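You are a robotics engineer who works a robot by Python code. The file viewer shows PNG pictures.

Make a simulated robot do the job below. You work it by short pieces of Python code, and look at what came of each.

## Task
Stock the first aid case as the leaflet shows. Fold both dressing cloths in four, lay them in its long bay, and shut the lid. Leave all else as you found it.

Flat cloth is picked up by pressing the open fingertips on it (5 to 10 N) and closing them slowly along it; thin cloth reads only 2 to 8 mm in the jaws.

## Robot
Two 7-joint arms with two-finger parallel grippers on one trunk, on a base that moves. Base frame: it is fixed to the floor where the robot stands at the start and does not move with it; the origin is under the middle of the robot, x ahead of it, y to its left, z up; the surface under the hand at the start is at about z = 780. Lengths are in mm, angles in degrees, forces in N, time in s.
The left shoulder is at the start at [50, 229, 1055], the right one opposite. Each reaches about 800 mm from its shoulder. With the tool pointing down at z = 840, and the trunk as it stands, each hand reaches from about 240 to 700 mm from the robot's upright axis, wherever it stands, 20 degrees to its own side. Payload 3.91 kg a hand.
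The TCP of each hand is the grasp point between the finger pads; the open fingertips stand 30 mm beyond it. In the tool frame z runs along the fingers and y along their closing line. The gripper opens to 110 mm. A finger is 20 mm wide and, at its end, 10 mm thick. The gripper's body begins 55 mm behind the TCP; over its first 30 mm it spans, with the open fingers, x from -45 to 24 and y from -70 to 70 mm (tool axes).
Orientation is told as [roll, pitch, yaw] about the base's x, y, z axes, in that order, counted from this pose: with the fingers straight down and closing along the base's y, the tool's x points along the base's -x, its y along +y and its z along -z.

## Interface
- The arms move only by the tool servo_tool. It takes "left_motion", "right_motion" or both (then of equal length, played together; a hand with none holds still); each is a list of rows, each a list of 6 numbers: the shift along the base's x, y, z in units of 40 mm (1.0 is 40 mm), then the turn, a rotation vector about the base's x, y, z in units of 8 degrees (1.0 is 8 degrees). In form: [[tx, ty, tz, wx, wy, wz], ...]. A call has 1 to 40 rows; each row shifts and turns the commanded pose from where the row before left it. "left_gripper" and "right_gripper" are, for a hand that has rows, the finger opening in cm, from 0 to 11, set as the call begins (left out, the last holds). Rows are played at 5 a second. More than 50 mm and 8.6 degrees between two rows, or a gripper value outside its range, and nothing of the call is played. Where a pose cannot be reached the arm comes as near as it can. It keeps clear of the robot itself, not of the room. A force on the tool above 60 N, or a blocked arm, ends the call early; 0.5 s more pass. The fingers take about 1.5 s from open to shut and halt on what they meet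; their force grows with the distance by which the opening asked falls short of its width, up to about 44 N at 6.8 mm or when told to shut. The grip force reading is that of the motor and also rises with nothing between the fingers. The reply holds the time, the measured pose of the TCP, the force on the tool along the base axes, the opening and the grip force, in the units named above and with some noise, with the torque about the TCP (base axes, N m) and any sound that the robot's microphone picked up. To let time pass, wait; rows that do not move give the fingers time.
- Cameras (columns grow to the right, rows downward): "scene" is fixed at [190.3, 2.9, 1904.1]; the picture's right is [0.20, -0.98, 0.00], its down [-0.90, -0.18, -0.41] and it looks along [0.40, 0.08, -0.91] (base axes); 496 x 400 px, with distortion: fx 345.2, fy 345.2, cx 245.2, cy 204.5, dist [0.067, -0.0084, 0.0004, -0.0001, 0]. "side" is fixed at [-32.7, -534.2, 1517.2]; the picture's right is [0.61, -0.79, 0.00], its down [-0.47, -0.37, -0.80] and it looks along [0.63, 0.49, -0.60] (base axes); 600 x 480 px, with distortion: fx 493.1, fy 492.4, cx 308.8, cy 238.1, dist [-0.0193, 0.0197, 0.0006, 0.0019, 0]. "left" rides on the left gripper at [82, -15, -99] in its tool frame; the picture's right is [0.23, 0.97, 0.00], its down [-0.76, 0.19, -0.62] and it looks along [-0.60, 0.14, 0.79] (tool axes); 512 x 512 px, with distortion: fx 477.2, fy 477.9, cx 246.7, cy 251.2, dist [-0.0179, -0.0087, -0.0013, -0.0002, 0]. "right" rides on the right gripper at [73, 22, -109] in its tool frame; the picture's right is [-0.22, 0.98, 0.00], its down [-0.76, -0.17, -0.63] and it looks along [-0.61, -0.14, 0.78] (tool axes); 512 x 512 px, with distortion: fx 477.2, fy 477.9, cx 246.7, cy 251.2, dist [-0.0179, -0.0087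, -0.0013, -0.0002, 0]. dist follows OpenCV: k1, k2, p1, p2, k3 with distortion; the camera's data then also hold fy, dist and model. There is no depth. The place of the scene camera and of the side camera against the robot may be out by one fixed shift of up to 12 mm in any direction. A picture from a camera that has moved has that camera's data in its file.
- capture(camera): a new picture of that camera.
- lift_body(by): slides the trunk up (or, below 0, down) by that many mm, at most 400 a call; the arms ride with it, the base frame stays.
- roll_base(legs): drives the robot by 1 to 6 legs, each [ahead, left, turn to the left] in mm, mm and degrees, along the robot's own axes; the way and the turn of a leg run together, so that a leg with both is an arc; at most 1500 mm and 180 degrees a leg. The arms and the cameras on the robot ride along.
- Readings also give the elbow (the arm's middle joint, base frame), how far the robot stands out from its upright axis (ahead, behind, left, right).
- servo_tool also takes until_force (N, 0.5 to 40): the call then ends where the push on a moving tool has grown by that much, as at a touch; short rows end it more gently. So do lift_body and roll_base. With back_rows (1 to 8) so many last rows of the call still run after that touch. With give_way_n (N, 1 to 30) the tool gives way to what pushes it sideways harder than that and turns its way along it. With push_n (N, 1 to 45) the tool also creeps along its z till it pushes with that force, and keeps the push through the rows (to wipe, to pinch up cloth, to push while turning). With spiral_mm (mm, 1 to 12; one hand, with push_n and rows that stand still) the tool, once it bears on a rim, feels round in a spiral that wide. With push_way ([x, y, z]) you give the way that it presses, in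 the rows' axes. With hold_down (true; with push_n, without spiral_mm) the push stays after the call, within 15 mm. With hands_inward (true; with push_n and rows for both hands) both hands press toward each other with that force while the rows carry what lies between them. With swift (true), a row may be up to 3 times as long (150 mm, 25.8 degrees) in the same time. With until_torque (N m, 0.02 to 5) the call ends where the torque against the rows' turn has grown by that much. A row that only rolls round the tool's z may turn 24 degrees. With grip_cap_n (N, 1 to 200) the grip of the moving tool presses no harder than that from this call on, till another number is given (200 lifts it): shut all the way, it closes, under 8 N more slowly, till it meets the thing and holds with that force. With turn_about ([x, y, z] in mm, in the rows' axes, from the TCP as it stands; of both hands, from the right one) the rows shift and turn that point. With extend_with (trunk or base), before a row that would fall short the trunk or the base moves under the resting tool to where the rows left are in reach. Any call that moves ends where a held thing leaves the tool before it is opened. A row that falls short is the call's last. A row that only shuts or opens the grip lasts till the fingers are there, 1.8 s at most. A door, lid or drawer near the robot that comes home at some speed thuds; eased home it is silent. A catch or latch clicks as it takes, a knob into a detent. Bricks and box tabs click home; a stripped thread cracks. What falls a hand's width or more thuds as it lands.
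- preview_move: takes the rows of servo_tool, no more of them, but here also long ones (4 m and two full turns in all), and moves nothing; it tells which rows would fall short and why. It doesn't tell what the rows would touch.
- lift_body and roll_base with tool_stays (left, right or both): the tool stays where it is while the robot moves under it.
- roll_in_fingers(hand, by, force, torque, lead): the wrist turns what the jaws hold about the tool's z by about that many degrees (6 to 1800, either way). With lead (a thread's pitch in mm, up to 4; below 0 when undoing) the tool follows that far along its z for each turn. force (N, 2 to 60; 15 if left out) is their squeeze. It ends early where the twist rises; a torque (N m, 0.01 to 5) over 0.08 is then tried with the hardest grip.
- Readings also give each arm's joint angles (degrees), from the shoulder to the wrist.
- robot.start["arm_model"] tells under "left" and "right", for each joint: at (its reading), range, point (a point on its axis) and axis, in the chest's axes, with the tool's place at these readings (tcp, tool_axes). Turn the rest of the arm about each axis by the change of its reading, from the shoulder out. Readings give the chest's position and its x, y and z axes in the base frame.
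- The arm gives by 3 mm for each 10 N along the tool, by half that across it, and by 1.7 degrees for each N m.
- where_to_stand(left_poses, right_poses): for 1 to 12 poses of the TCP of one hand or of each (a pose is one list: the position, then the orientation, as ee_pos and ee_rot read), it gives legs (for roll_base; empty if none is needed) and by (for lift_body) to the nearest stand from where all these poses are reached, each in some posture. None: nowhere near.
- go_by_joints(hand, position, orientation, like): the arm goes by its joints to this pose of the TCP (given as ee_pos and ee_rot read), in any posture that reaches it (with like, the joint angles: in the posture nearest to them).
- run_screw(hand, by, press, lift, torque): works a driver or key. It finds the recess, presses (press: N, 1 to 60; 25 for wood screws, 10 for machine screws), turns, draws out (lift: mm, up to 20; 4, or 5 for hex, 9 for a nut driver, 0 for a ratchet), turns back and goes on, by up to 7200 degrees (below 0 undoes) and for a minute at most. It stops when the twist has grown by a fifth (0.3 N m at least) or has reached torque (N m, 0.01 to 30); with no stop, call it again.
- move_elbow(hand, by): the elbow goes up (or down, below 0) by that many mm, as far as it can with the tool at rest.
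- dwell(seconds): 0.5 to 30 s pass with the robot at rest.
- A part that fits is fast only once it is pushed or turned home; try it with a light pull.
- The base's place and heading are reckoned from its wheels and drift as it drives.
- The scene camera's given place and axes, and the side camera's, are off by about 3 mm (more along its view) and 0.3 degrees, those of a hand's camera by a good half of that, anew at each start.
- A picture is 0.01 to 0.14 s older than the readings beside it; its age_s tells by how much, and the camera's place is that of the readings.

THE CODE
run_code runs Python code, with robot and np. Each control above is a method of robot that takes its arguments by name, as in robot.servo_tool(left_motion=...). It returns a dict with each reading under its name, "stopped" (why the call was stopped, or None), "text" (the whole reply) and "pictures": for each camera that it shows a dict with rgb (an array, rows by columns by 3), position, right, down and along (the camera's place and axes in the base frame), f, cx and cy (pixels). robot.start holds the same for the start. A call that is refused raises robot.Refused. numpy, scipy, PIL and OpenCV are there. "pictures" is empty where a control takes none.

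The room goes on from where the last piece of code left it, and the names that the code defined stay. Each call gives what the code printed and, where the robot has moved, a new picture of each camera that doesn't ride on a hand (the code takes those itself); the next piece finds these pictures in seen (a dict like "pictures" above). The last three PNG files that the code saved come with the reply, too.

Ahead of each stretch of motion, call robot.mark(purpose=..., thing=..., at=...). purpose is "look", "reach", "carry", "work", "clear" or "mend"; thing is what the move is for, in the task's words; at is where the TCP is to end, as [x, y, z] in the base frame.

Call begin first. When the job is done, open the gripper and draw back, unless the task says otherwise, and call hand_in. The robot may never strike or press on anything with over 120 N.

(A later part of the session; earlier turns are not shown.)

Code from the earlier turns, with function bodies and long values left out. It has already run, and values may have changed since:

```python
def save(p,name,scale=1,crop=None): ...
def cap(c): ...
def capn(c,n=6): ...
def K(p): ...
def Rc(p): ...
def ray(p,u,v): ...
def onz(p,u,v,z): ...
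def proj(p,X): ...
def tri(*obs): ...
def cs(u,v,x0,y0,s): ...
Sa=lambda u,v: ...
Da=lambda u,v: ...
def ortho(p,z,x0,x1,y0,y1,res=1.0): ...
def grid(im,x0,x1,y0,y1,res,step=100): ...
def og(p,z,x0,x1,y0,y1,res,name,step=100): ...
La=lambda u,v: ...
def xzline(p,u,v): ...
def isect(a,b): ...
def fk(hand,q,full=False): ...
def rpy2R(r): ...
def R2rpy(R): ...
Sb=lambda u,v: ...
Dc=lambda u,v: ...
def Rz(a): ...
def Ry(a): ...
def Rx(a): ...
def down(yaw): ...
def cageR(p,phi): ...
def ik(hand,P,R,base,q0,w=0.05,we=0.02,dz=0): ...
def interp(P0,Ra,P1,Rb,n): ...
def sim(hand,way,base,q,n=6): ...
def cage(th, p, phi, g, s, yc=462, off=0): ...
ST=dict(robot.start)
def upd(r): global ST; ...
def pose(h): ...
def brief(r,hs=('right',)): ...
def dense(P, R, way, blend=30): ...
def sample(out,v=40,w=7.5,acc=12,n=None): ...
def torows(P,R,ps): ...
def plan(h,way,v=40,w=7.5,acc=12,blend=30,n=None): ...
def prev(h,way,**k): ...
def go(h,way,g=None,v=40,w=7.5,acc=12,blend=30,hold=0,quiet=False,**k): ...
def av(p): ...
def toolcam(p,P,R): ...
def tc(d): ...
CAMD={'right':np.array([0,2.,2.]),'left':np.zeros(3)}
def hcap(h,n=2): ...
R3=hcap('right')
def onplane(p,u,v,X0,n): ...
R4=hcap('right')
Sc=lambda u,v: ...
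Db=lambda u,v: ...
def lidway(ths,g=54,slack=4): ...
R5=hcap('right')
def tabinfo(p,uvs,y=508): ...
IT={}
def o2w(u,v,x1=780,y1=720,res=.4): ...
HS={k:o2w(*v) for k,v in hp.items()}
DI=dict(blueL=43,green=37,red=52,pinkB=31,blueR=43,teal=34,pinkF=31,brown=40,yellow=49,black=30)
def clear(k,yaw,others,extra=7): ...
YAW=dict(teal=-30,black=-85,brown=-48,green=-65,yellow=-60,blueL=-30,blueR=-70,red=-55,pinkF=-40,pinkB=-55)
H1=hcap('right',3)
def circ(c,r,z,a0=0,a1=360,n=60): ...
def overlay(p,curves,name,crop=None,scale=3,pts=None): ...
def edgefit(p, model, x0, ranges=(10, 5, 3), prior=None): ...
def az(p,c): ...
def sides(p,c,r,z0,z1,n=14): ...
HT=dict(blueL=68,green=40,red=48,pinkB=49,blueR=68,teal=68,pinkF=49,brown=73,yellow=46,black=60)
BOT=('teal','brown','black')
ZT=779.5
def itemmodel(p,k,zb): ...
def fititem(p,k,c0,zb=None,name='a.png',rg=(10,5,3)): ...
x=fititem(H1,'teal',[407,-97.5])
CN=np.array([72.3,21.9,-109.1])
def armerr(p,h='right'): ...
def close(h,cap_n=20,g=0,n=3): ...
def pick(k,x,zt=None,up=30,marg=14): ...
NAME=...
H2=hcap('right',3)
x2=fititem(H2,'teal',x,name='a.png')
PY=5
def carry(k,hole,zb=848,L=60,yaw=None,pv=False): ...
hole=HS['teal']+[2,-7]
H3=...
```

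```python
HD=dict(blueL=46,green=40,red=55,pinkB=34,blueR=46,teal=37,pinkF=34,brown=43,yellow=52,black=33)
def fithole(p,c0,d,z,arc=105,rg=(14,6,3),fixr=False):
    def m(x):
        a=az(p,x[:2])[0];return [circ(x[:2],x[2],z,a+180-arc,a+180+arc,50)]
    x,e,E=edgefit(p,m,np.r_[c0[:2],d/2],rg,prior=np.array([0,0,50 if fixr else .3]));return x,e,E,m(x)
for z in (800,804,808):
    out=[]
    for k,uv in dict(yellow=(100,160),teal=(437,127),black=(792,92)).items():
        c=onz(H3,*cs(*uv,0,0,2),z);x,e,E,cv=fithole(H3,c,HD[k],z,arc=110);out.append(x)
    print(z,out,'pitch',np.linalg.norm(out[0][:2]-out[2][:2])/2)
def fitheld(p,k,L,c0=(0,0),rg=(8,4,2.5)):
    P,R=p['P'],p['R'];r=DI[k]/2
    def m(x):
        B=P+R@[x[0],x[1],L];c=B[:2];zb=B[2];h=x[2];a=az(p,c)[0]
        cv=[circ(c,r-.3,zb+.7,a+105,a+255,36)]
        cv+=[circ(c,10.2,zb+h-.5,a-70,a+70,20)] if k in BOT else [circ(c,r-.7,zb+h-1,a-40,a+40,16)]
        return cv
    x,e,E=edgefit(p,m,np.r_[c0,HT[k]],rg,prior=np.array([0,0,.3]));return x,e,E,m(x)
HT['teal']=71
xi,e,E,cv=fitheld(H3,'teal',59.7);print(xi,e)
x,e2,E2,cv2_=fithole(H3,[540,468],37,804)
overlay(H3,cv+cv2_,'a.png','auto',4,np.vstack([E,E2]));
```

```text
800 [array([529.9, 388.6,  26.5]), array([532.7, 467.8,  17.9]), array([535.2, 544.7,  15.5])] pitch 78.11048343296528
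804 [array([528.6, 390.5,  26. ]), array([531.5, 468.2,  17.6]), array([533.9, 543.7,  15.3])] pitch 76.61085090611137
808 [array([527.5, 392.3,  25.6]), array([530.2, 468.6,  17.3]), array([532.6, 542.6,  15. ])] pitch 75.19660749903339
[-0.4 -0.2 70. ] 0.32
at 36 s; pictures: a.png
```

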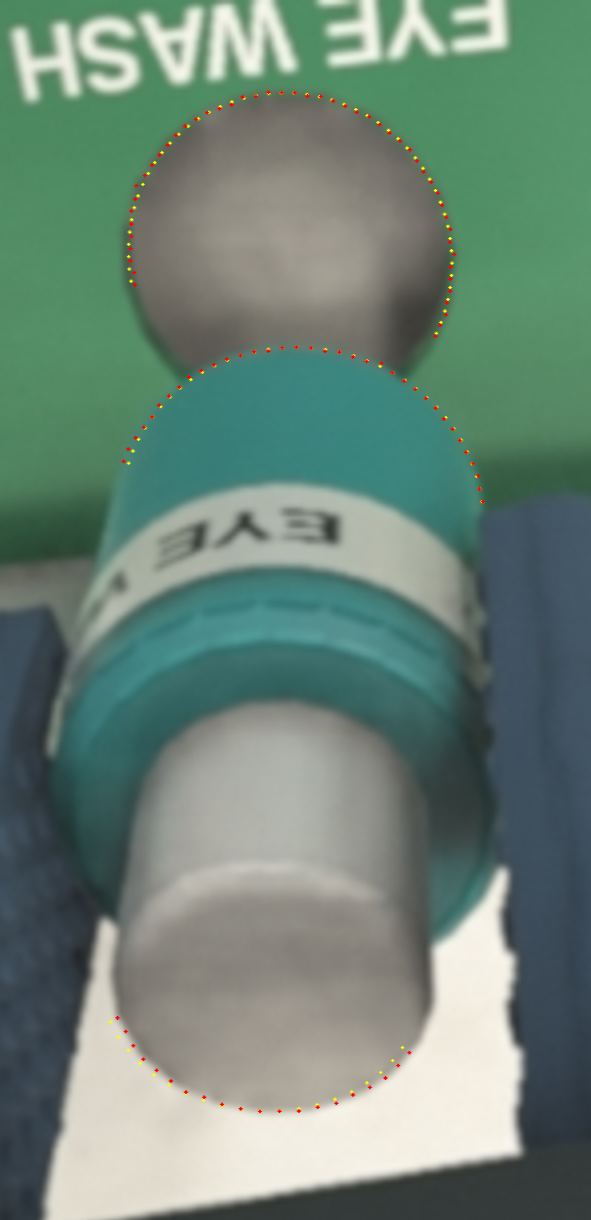

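```python
ZP=801.
def align(k,hole,L,name='a.png',zp=None,arc=100,rg=(14,6,3),p=None):
    zp=ZP if zp is None else zp
    p=hcap('right',3) if p is None else p
    xi,e,E,cv=fitheld(p,k,L);x,e2,E2,cv2_=fithole(p,hole,HD[k],zp,arc=arc,rg=rg,fixr=arc<85)
    B=p['P']+p['R']@[xi[0],xi[1],L];d=x[:2]-B[:2]
    print('held',xi,e,'hole',x,e2,'bottom',B,'delta',np.round(d,2).tolist(),'err',armerr(p))
    if name: overlay(p,cv+cv2_,name,'auto',4,np.vstack([E,E2]))
    return d,B,x,p
HD['teal']=35.8
d,B,x,p=align('teal',[532,468],59.7,p=H3)
P,R=pose('right');R=down(PY)
go('right',[(P+np.r_[d,-22],R,10),(P+np.r_[d,807-B[2]],R)],v=16,acc=8)
H4=hcap('right',3);save(H4,'b.png',5,(140,40,300,200))
d,B,x,p=align('teal',x,59.7,p=H4,arc=60,rg=(4,3,2))
```

```text
held [-0.4 -0.2 70. ] 0.32 hole [532.  468.1  17.5] 0.37 bottom [541.1 469.8 847.6] delta [-9.17, -1.71] err [ 0.1 -1.1  1.1]
t=37.3 stop=None | right [532.  467.7 867. ] [-0.2  0.3  5. ] F[ 0.7  0.5 -2.9] gap 32.9 grip 16.4 q[ 88  23 -87  92 -91  92 -92]
   right joints allow a turn about the tool's z of: [260.0, -80.0]
held [-0.3 -0.4 70.8] 0.24 hole [532.3 467.9  17.9] 0.19 bottom [532.  467.1 807.3] delta [0.25, 0.77] err [ 0.  -1.4  0.9]
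at 37 s; pictures: scene, side, b.png, a.png
```

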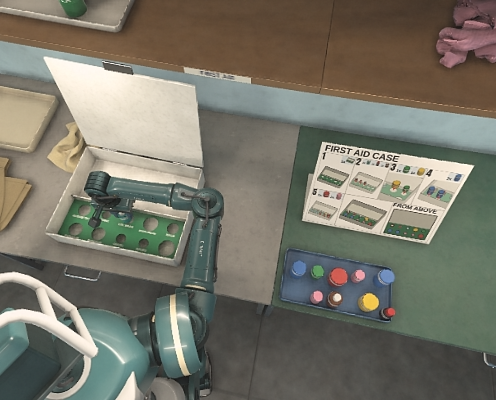

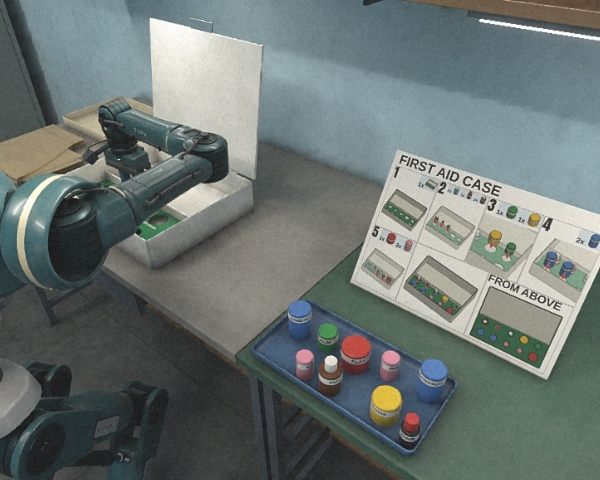

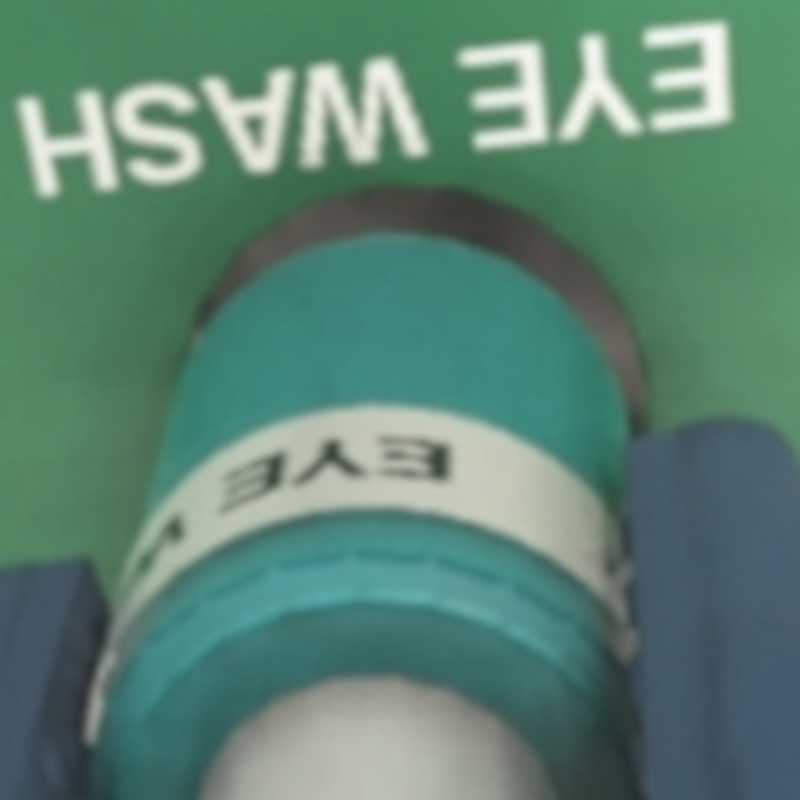

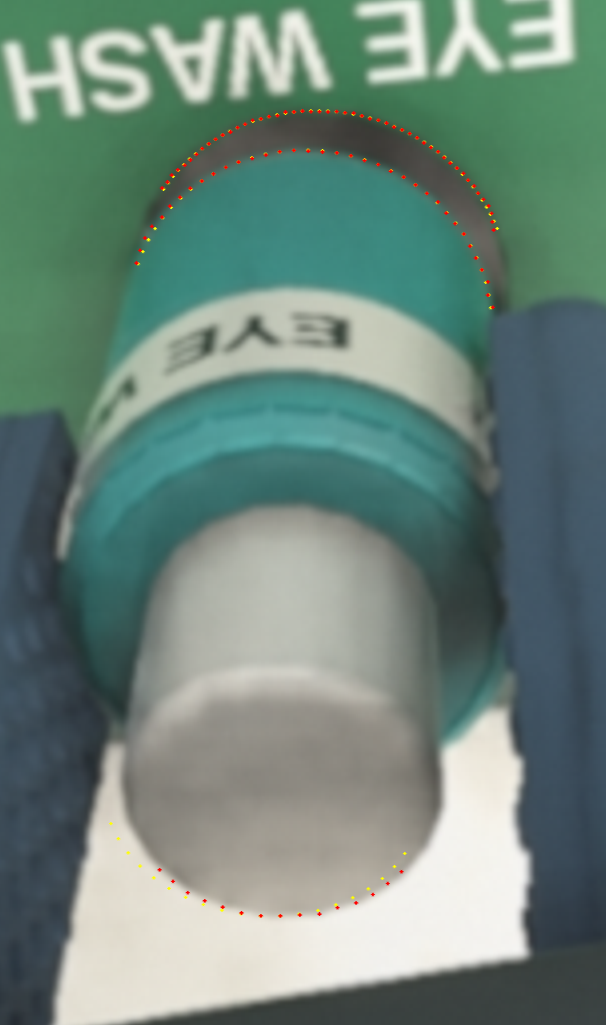

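```python
def insert(d,B,L,zf=776,F=6):
    dz=B[2]-zf+2
    rows=[[d[0]/40,d[1]/40,-1.5/40,0,0,0]];n=int(np.ceil((dz-1.5)/4.5))
    rows+=[[0,0,-(dz-1.5)/n/40,0,0,0]]*n
    r=upd(robot.servo_tool(right_motion=[[float(a) for a in b] for b in rows],until_force=F));brief(r)
    zb=r['right_ee_pos'][2]-L;print('bottom z',round(zb,1));return zb
zb=insert(d+[0,.1],B,59.7)
H5=hcap('right',2);save(H5,'b.png',5,(140,40,300,200))
```

```text
t=40.0 stop=stopped in row 9 (right hand): the force on the tool changed by as much as was asked; the commanded pose now lies on the row's line, as far along as the tool got | right [532.5 468.6 836.8] [-0.1  0.3  5. ] F[0.2 0.2 0.3] gap 32.9 grip 16.8 q[ 86  23 -89  91 -94  89 -92]
   right joints allow a turn about the tool's z of: [260.0, -80.0]
   stopped in row 9 (right hand): the force on the tool changed by as much as was asked; the commanded pose now lies on the row's line, as far along as the tool got
bottom z 777.1
at 40 s; pictures: scene, side, b.png
```

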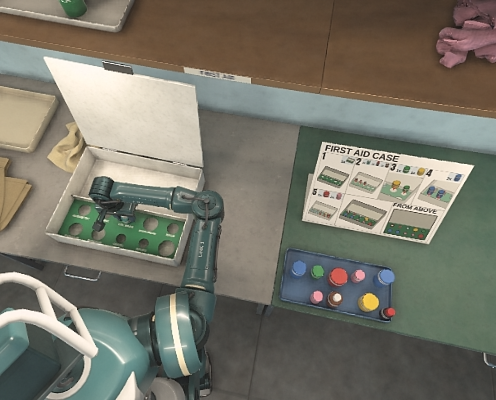

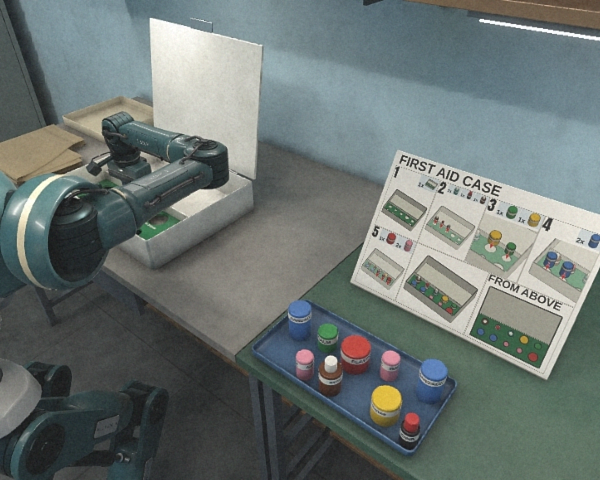

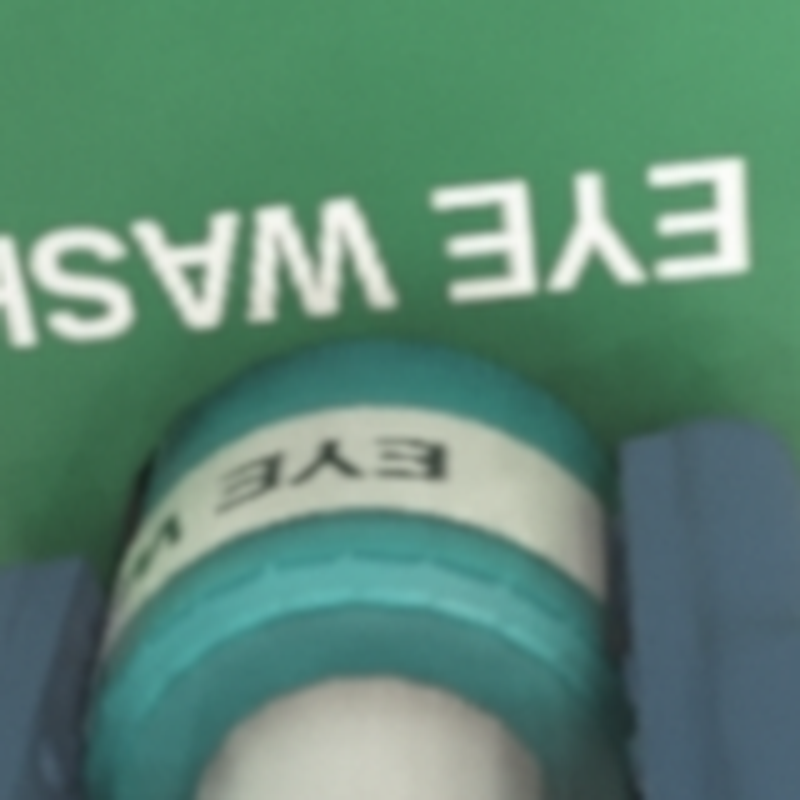

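```python
OFF=np.array([-13.6,-8.])
def release(k,g):
    P,R=pose('right');robot.mark(purpose='clear',thing=NAME[k],at=[P[0],P[1],P[2]+90])
    upd(robot.servo_tool(right_motion=[[0]*6],right_gripper=g/10))
def tonext(k,g=None,pv=False):
    P,R=pose('right');c=IT[k][:2]+OFF;zc=938;zh=max(ZT+HT[k]+66,893)
    way=[([P[0],P[1],zc-6],R,38),([535,130,zc],down(-12),110)]
    if c[1]<-200: way+=[([505,-120,zc],down(YAW[k]*.65),80)]
    way+=[([c[0],c[1],zc-4],down(YAW[k]),30),([c[0],c[1],zh],down(YAW[k]))]
    r=prev('right',way,v=47)
    if pv or 'every row' not in r['text']: return None
    robot.mark(purpose='reach',thing=NAME[k],at=[float(c[0]),float(c[1]),float(zh)])
    go('right',way,v=47,g=g)
    p=hcap('right',3);save(p,'b.png',1.5);print('err',armerr(p));return p
tonext('black',pv=True)
release('teal',45)
H=tonext('black')
if H: x=fititem(H,'black',IT['black'][:2]+OFF,rg=(16,8,4,3))
```

```text
25 every row is in reach
25 every row is in reach
t=46.0 stop=None | right [ 392.5 -395.8  905.1] [  0.2  -0.1 -84.9] F[-1.3 -0.9  1.9] gap 44.9 grip 0.1 q[  85  123  -82   53  -90   94 -140]
   right joints allow a turn about the tool's z of: [310.0, -30.0]
err [5.8 3.  4.8]
black fit [ 388.6 -403.4   17.    48. ] 0.25
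at 46 s; pictures: scene, side, b.png, a.png
```

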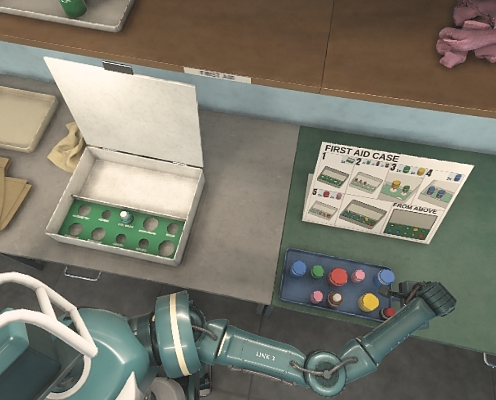

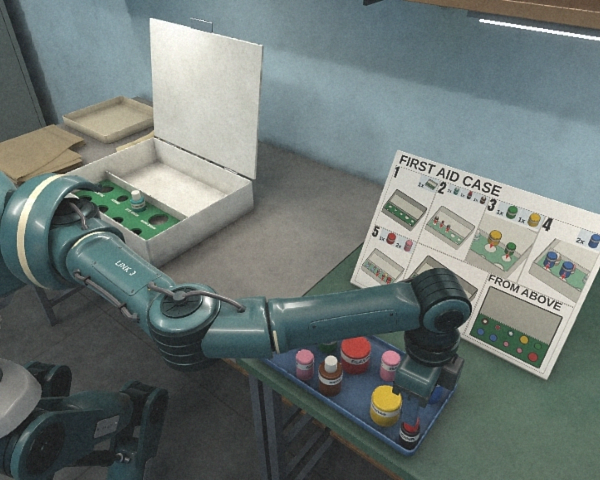

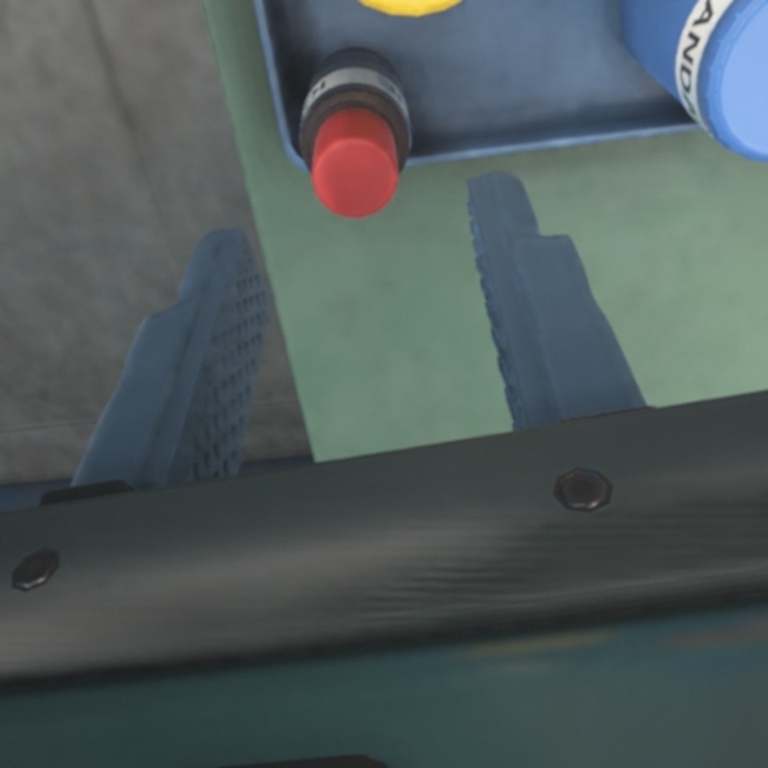

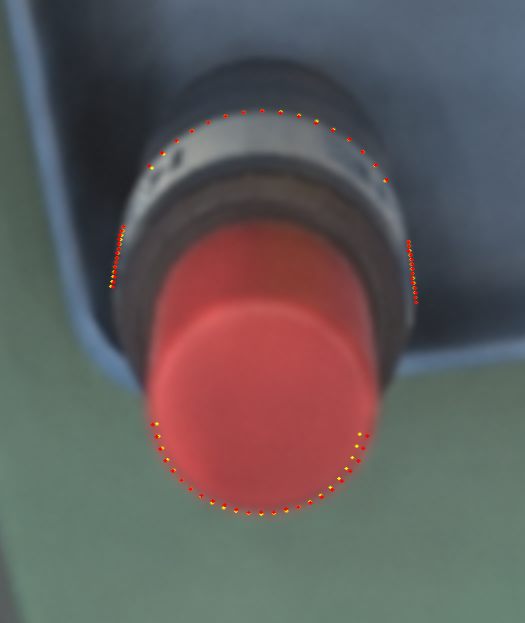

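```python
def ztray(p): return 785.4-armerr(p)[2]
HT['black']=62
c=onz(H,*cs(356,177,0,0,1.5),ztray(H)+62);print(c)
x=fititem(H,'black',c,zb=ztray(H),rg=(4,3,2))
```

```text
[ 390.8 -395.3  842.6]
black fit [ 390.1 -395.7   15.1   62.3] 0.28
at 46 s; pictures: a.png
```

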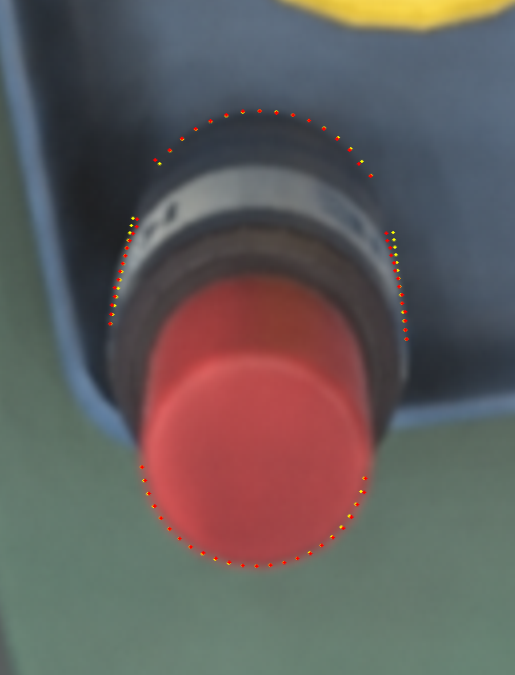

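```python
def pick(k,x,zt,up=29,marg=14):
    P,R=pose('right');T=np.r_[x[:2],zt+up+30];Rg=down(YAW[k])
    robot.mark(purpose='reach',thing=NAME[k],at=T.tolist())
    zs=min(P[2]-10,zt+HT[k]+30+8);g=DI[k]+marg
    if abs(g-ST['right_finger_gap'])<3.3: g=None
    go('right',[(np.r_[x[:2],zs],Rg,12),(T,Rg)],g=g,v=24,acc=9,quiet=True)
    r=close('right',20,n=1)
    return r['right_ee_pos'][2]-zt
ey=np.array([np.sin(np.radians(1.95)),np.cos(np.radians(1.95))]);ex=np.array([ey[1],-ey[0]])
HA={k:np.array([532.3,468])+ey*77.8*j-ex*70*i for k,(i,j) in dict(brown=(0,2),black=(0,1),teal=(0,0),yellow=(0,-1),green=(0,-2),blueL=(1,2),blueR=(1,1),pinkF=(1,0),pinkB=(1,-1),red=(1,-2)).items()}
for k in HD: HD[k]=DI[k]+1.7
L=pick('black',x,ztray(H),up=28);print('L',L)
if 'every row' in carry('black',HA['black'],zb=822,L=L,pv=True)['text'] and ST['right_finger_gap']>20:
    carry('black',HA['black'],zb=822,L=L)
    d,B,xh,p=align('black',HA['black'],L,rg=(9,5,3),arc=88);save(p,'b.png',1.5)
```

```text
t=48.9 stop=None | right [ 390.3 -395.3  838.3] [ -0.2  -0.2 -84.9] F[-1.4 -0.5  1.8] gap 27.8 grip 16.8 q[  93  124  -95   54  -90   87 -140]
   right joints allow a turn about the tool's z of: [310.0, -30.0]
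L 57.74942706642321
28 every row is in reach
t=54.9 stop=None | right [534.8 545.5 880.1] [0.3 0.1 4.6] F[ 0.3 -0.2 -0.5] gap 27.8 grip 16.3 q[ 88   8 -85  74 -93  94 -95]
   right joints allow a turn about the tool's z of: [270.0, -70.0]
held [ 0.8 -0.2 63.1] 0.23 hole [534.6 546.1  15.1] 0.13 bottom [533.9 545.5 822.4] delta [0.69, 0.58] err [ 0.1 -1.2  0.8]
at 55 s; pictures: scene, side, a.png, b.png
```

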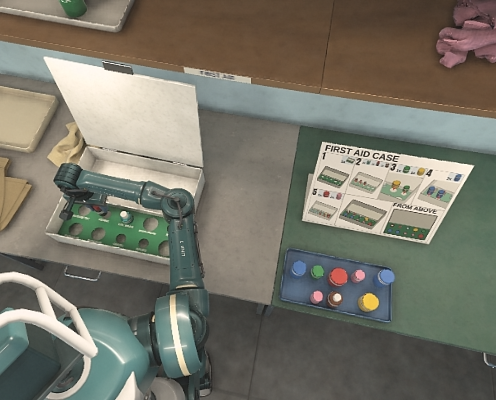

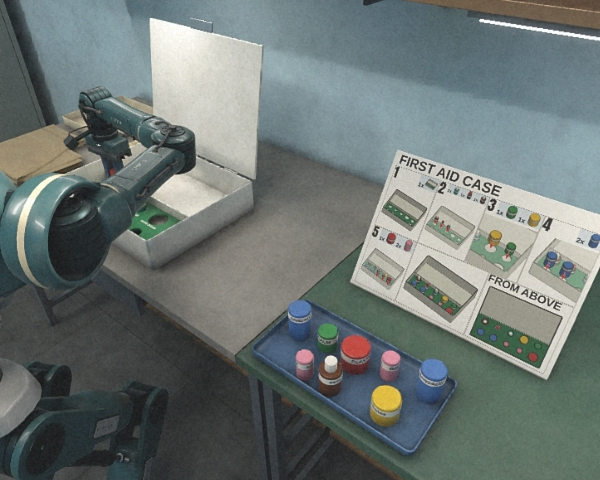

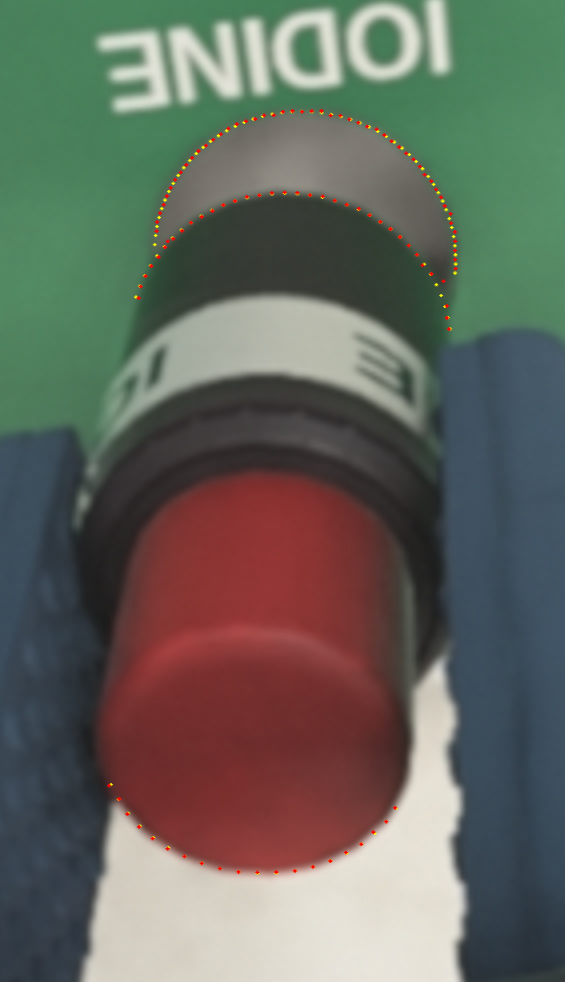

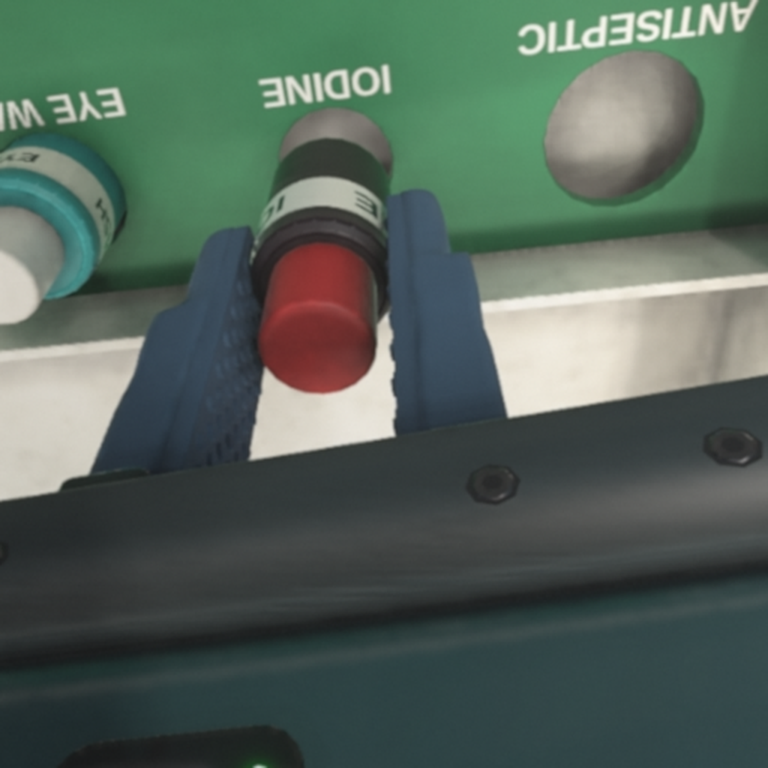

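```python
DI['black']=ST['right_finger_gap']+1.1
d,B,xh,p=align('black',xh,L,rg=(4,3),arc=88,p=p,name=None)
zb=insert(d,B,L)
H5=hcap('right',2);save(H5,'b.png',4,(120,20,320,220))
```

```text
held [ 1.4 -0.  63.9] 0.05 hole [534.8 546.1  15.3] 0.15 bottom [533.3 545.6 822.4] delta [1.54, 0.44] err [ 0.1 -1.2  0.8]
t=58.1 stop=stopped in row 12 (right hand): the force on the tool changed by as much as was asked; the commanded pose now lies on the row's line, as far along as the tool got | right [536.7 545.6 835.3] [0.3 0.1 4.6] F[0.2 0.1 0.4] gap 27.8 grip 16.5 q[ 84   8 -87  73 -96  90 -96]
   right joints allow a turn about the tool's z of: [270.0, -70.0]
   stopped in row 12 (right hand): the force on the tool changed by as much as was asked; the commanded pose now lies on the row's line, as far along as the tool got
bottom z 777.6
at 58 s; pictures: scene, side, b.png
```

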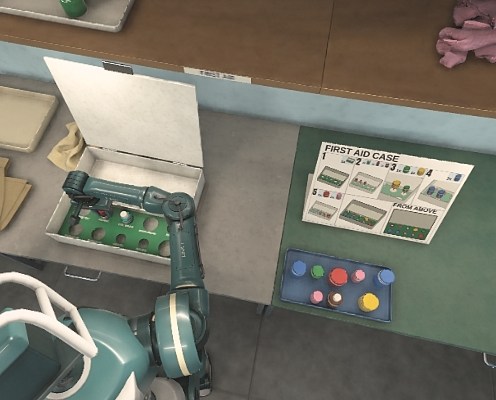

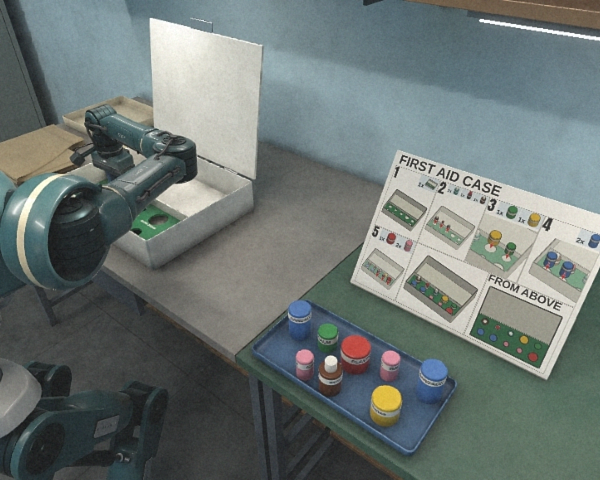

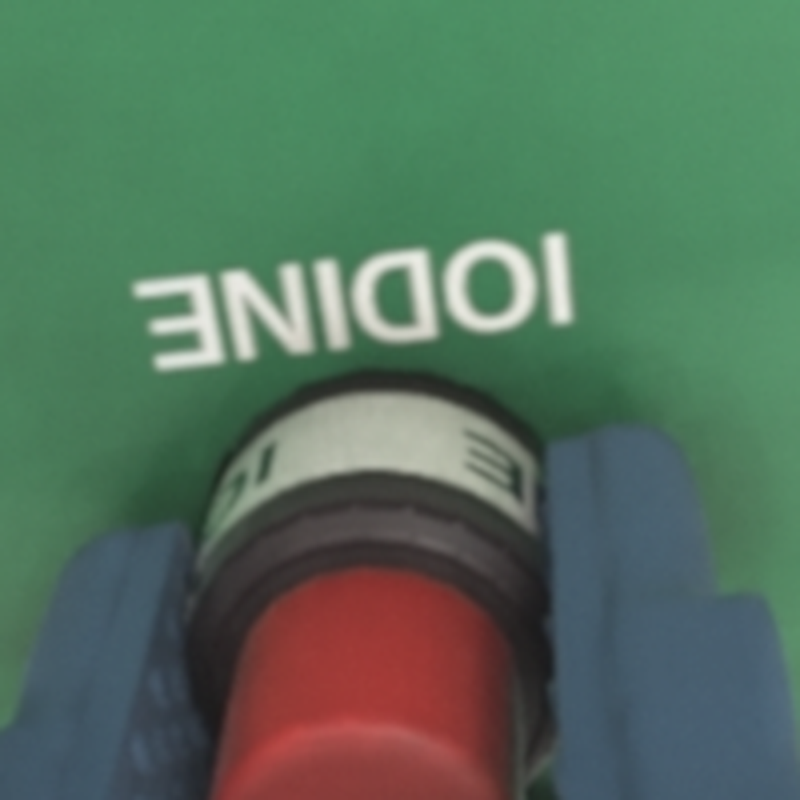

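```python
OFF=np.array([-15,-8.])
release('black',53)
H=tonext('brown')
HT['brown']=75
if H: x=fititem(H,'brown',IT['brown'][:2]+OFF,zb=ztray(H),rg=(7,4,3))
```

```text
24 every row is in reach
t=63.8 stop=None | right [ 396.9 -238.   917.7] [ -0.1  -0.1 -47.7] F[-0.7 -0.5  1.2] gap 52.8 grip 0.0 q[  85  139  -81  101  -85   95 -146]
   right joints allow a turn about the tool's z of: [320.0, -20.0]
err [5.  7.2 5.8]
brown fit [ 398.3 -237.4   19.6   75.5] 0.36
at 64 s; pictures: scene, side, b.png, a.png
```

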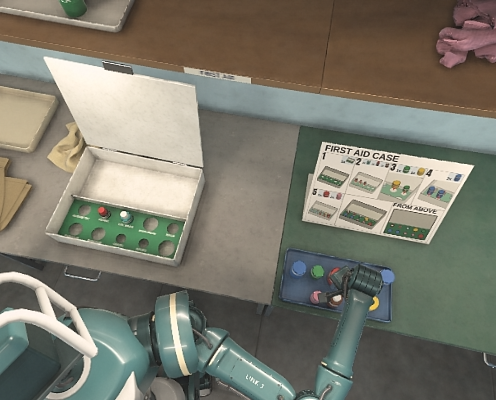

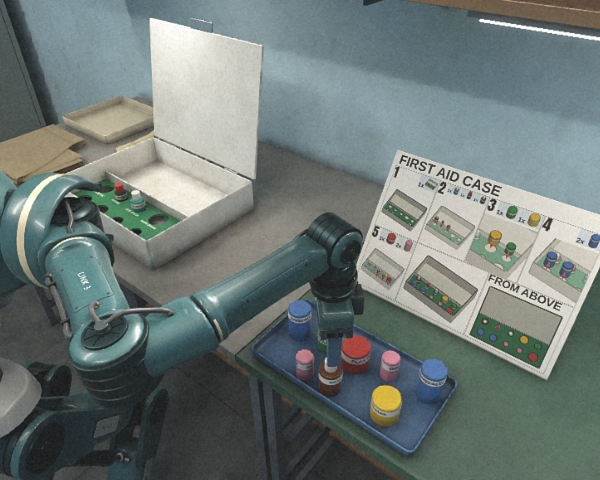

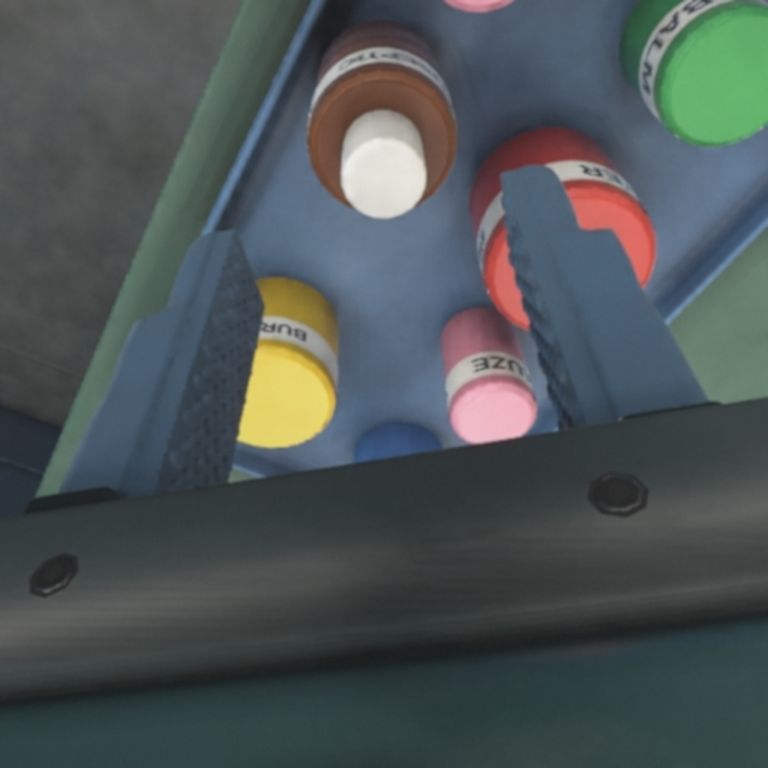

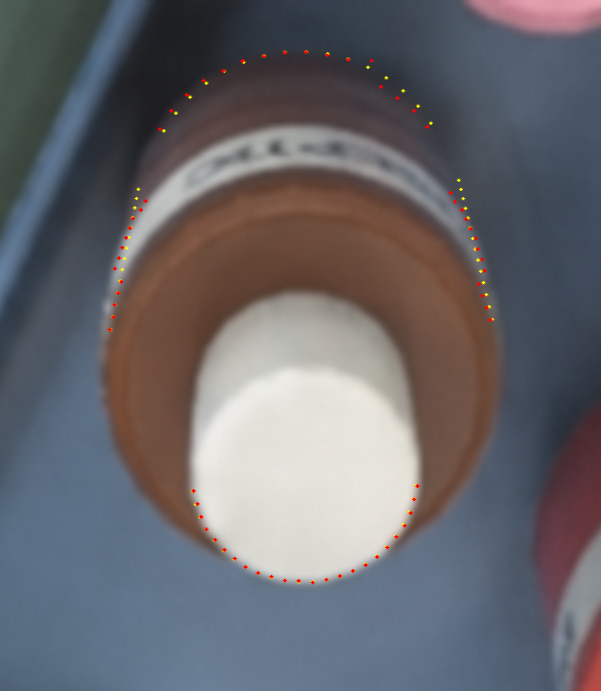

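```python
def fetch(k,x,H,up=29):
    L=pick(k,x,ztray(H),up=up);gap=ST['right_finger_gap']
    assert abs(gap+1.1-DI[k])<3.5,gap
    DI[k]=gap+1.1;HD[k]=DI[k]+1.6
    assert 'every row' in carry(k,HA[k],zb=822,L=L,pv=True)['text']
    carry(k,HA[k],zb=822,L=L)
    d,B,xh,p=align(k,HA[k],L,rg=(9,5,3),arc=88);save(p,'b.png',1.5)
    return L,d,B,xh,p
L,d,B,xh,p=fetch('brown',x,H,up=32)
```

```text
t=66.6 stop=None | right [ 398.3 -237.5  842.1] [  0.    0.3 -48.2] F[-0.8 -0.3  1.2] gap 38.9 grip 17.6 q[  89  139  -94  101  -90   85 -145]
   right joints allow a turn about the tool's z of: [310.0, -20.0]
27 every row is in reach
t=72.4 stop=None | right [537.3 623.4 883.9] [-0.1 -0.3  4.9] F[-0.1  0.  -0.6] gap 38.9 grip 17.0 q[  91  -10  -88   46  -90   92 -105]
   right joints allow a turn about the tool's z of: [270.0, -60.0]
held [-0.2  0.2 73. ] 0.22 hole [536.6 624.   20.4] 0.26 bottom [537.8 623.5 821.4] delta [-1.22, 0.52] err [ 1.  -0.2  2.2]
at 72 s; pictures: scene, side, a.png, b.png
```

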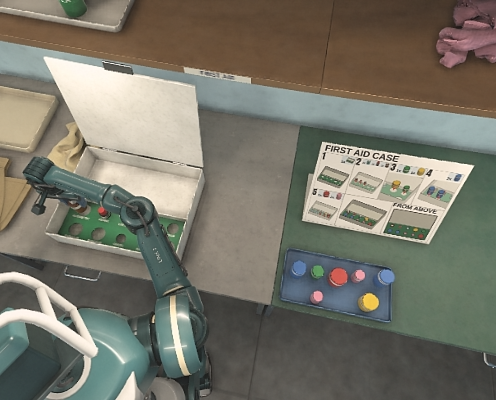

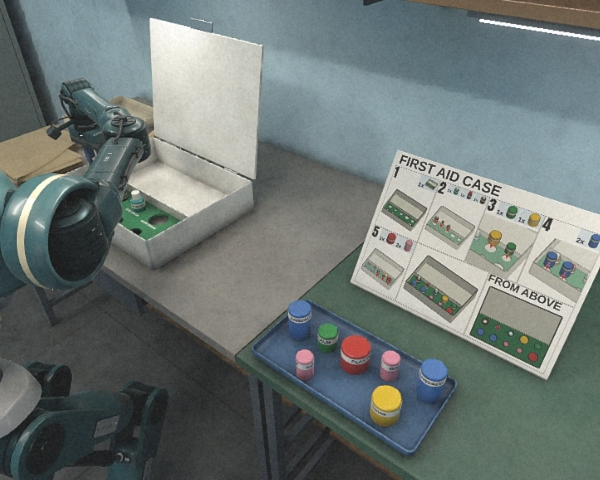

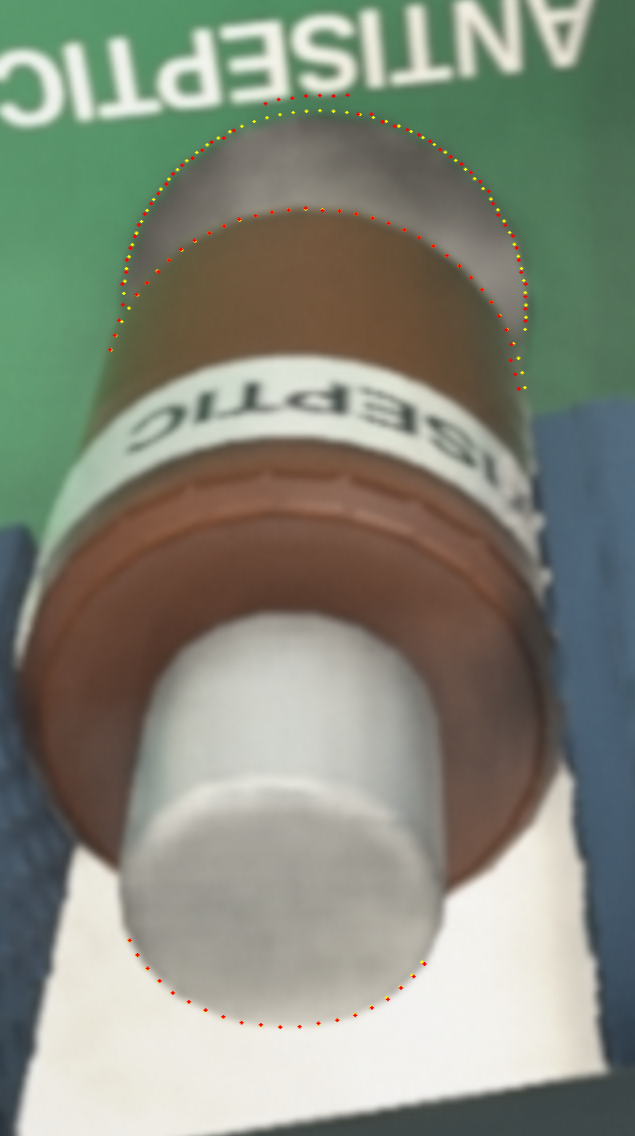

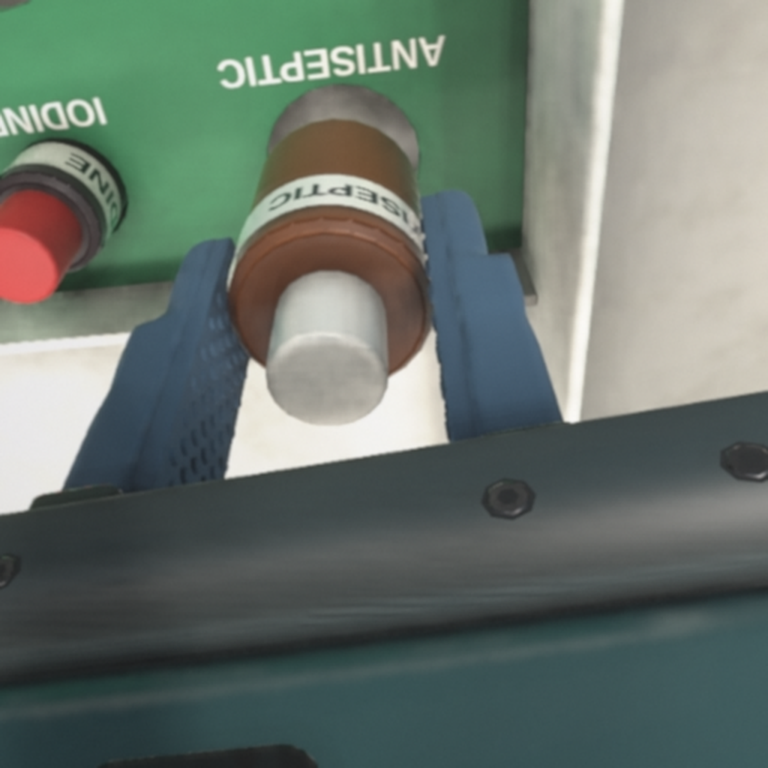

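```python
_al=align
def align(k,hole,L,p=None,**kw):
    p=hcap('right',3) if p is None else p
    return _al(k,hole,L,p=p,zp=802-armerr(p)[2],**kw)
d,B,xh,p=align('brown',xh,L,rg=(3,2),arc=88,p=p,name=None)
def seat(k,d,B,L,nxt,g):
    zb=insert(d,B,L)
    assert zb<782,'not seated'
    release(k,g)
    if nxt is None: return None,None
    H=tonext(nxt,g=None if abs(DI[nxt]+14-g)<3.3 or DI[nxt]+14>g else None)
    x=fititem(H,nxt,IT[nxt][:2]+OFF,zb=ztray(H),rg=(7,4,3));return H,x
H,x=seat('brown',d,B,L,'green',51)
```

```text
held [-0.2  0.2 73. ] 0.22 hole [537.4 623.8  20.7] 0.28 bottom [537.8 623.5 821.4] delta [-0.41, 0.35] err [ 1.  -0.2  2.2]
t=75.6 stop=stopped in row 12 (right hand): the force on the tool changed by as much as was asked; the commanded pose now lies on the row's line, as far along as the tool got | right [537.4 623.4 840.2] [-0.1 -0.3  4.9] F[ 0.4 -0.1  0.6] gap 38.9 grip 17.6 q[  87  -10  -90   45  -92   88 -105]
   right joints allow a turn about the tool's z of: [270.0, -60.0]
   stopped in row 12 (right hand): the force on the tool changed by as much as was asked; the commanded pose now lies on the row's line, as far along as the tool got
bottom z 777.7
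24 every row is in reach
t=81.4 stop=None | right [ 472.8 -179.6  892.8] [  0.1   0.2 -64.7] F[-1.  -0.7  1.4] gap 50.9 grip 0.1 q[  87  127  -84  104  -87   93 -114]
   right joints allow a turn about the tool's z of: [280.0, -50.0]
err [6.  5.1 5.6]
green fit [ 472.4 -181.1   19.4   38.9] 0.31
at 81 s; pictures: scene, side, b.png, a.png
```

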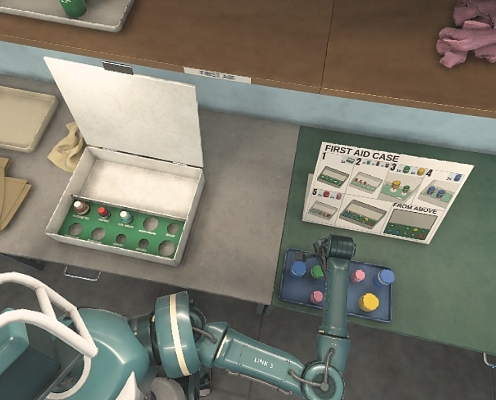

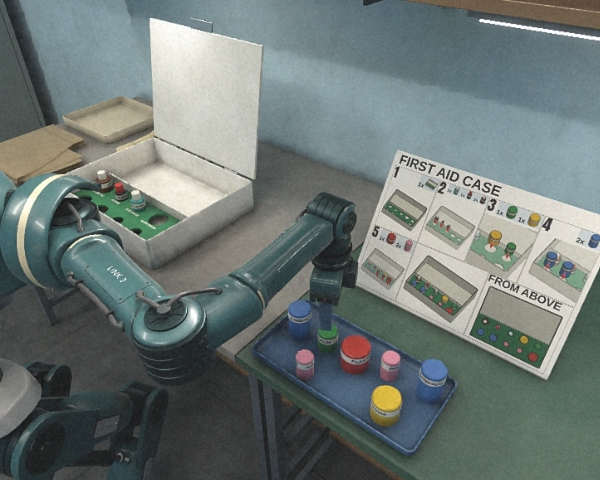

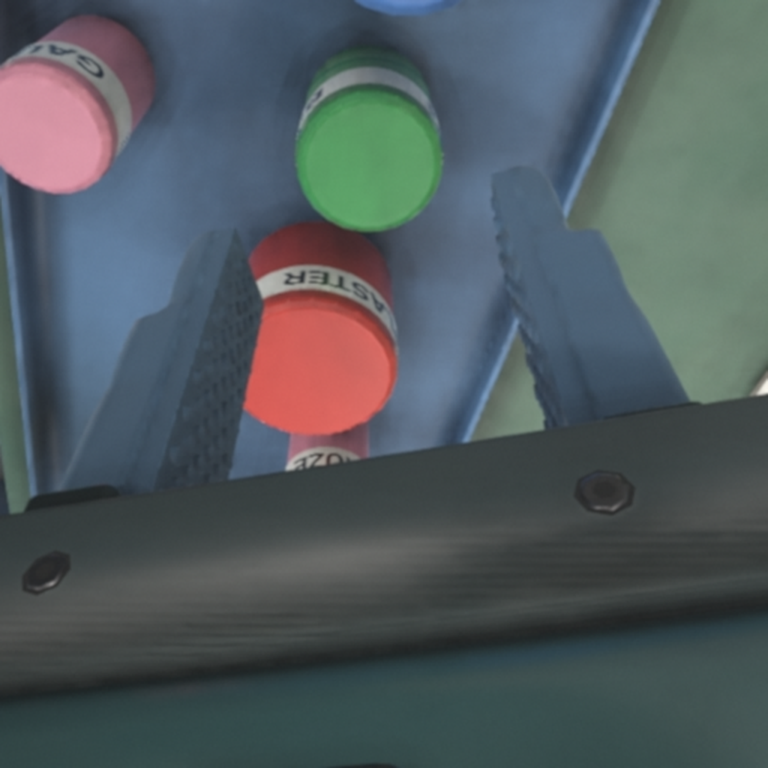

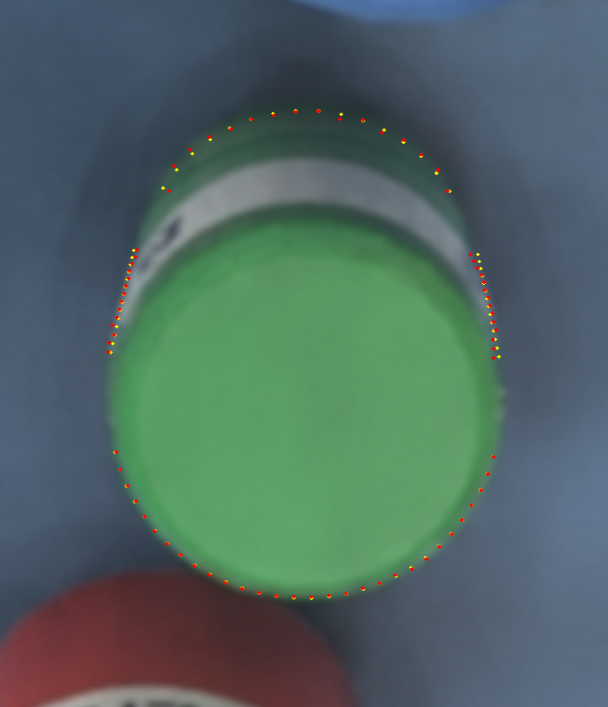

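```python
DI['green']=38
L,d,B,xh,p=fetch('green',x,H,up=27)
```

```text
t=84.3 stop=None | right [ 472.  -180.7  836.5] [  0.1   0.1 -65.2] F[-1.1 -0.4  1.6] gap 35.9 grip 17.4 q[  88  127  -95  104  -90   84 -114]
   right joints allow a turn about the tool's z of: [280.0, -50.0]
18 every row is in reach
t=88.3 stop=None | right [527.6 312.4 879.3] [-0.4  0.   4.8] F[ 0.1 -0.1 -0.5] gap 35.9 grip 16.8 q[ 83  52 -79 117 -92  97 -95]
   right joints allow a turn about the tool's z of: [260.0, -70.0]
held [ 1.3 -0.1 43.2] 0.21 hole [527.8 312.2  19.3] 0.24 bottom [526.3 311.8 822.6] delta [1.51, 0.37] err [-0.1 -0.8  1.7]
at 88 s; pictures: scene, side, a.png, b.png
```

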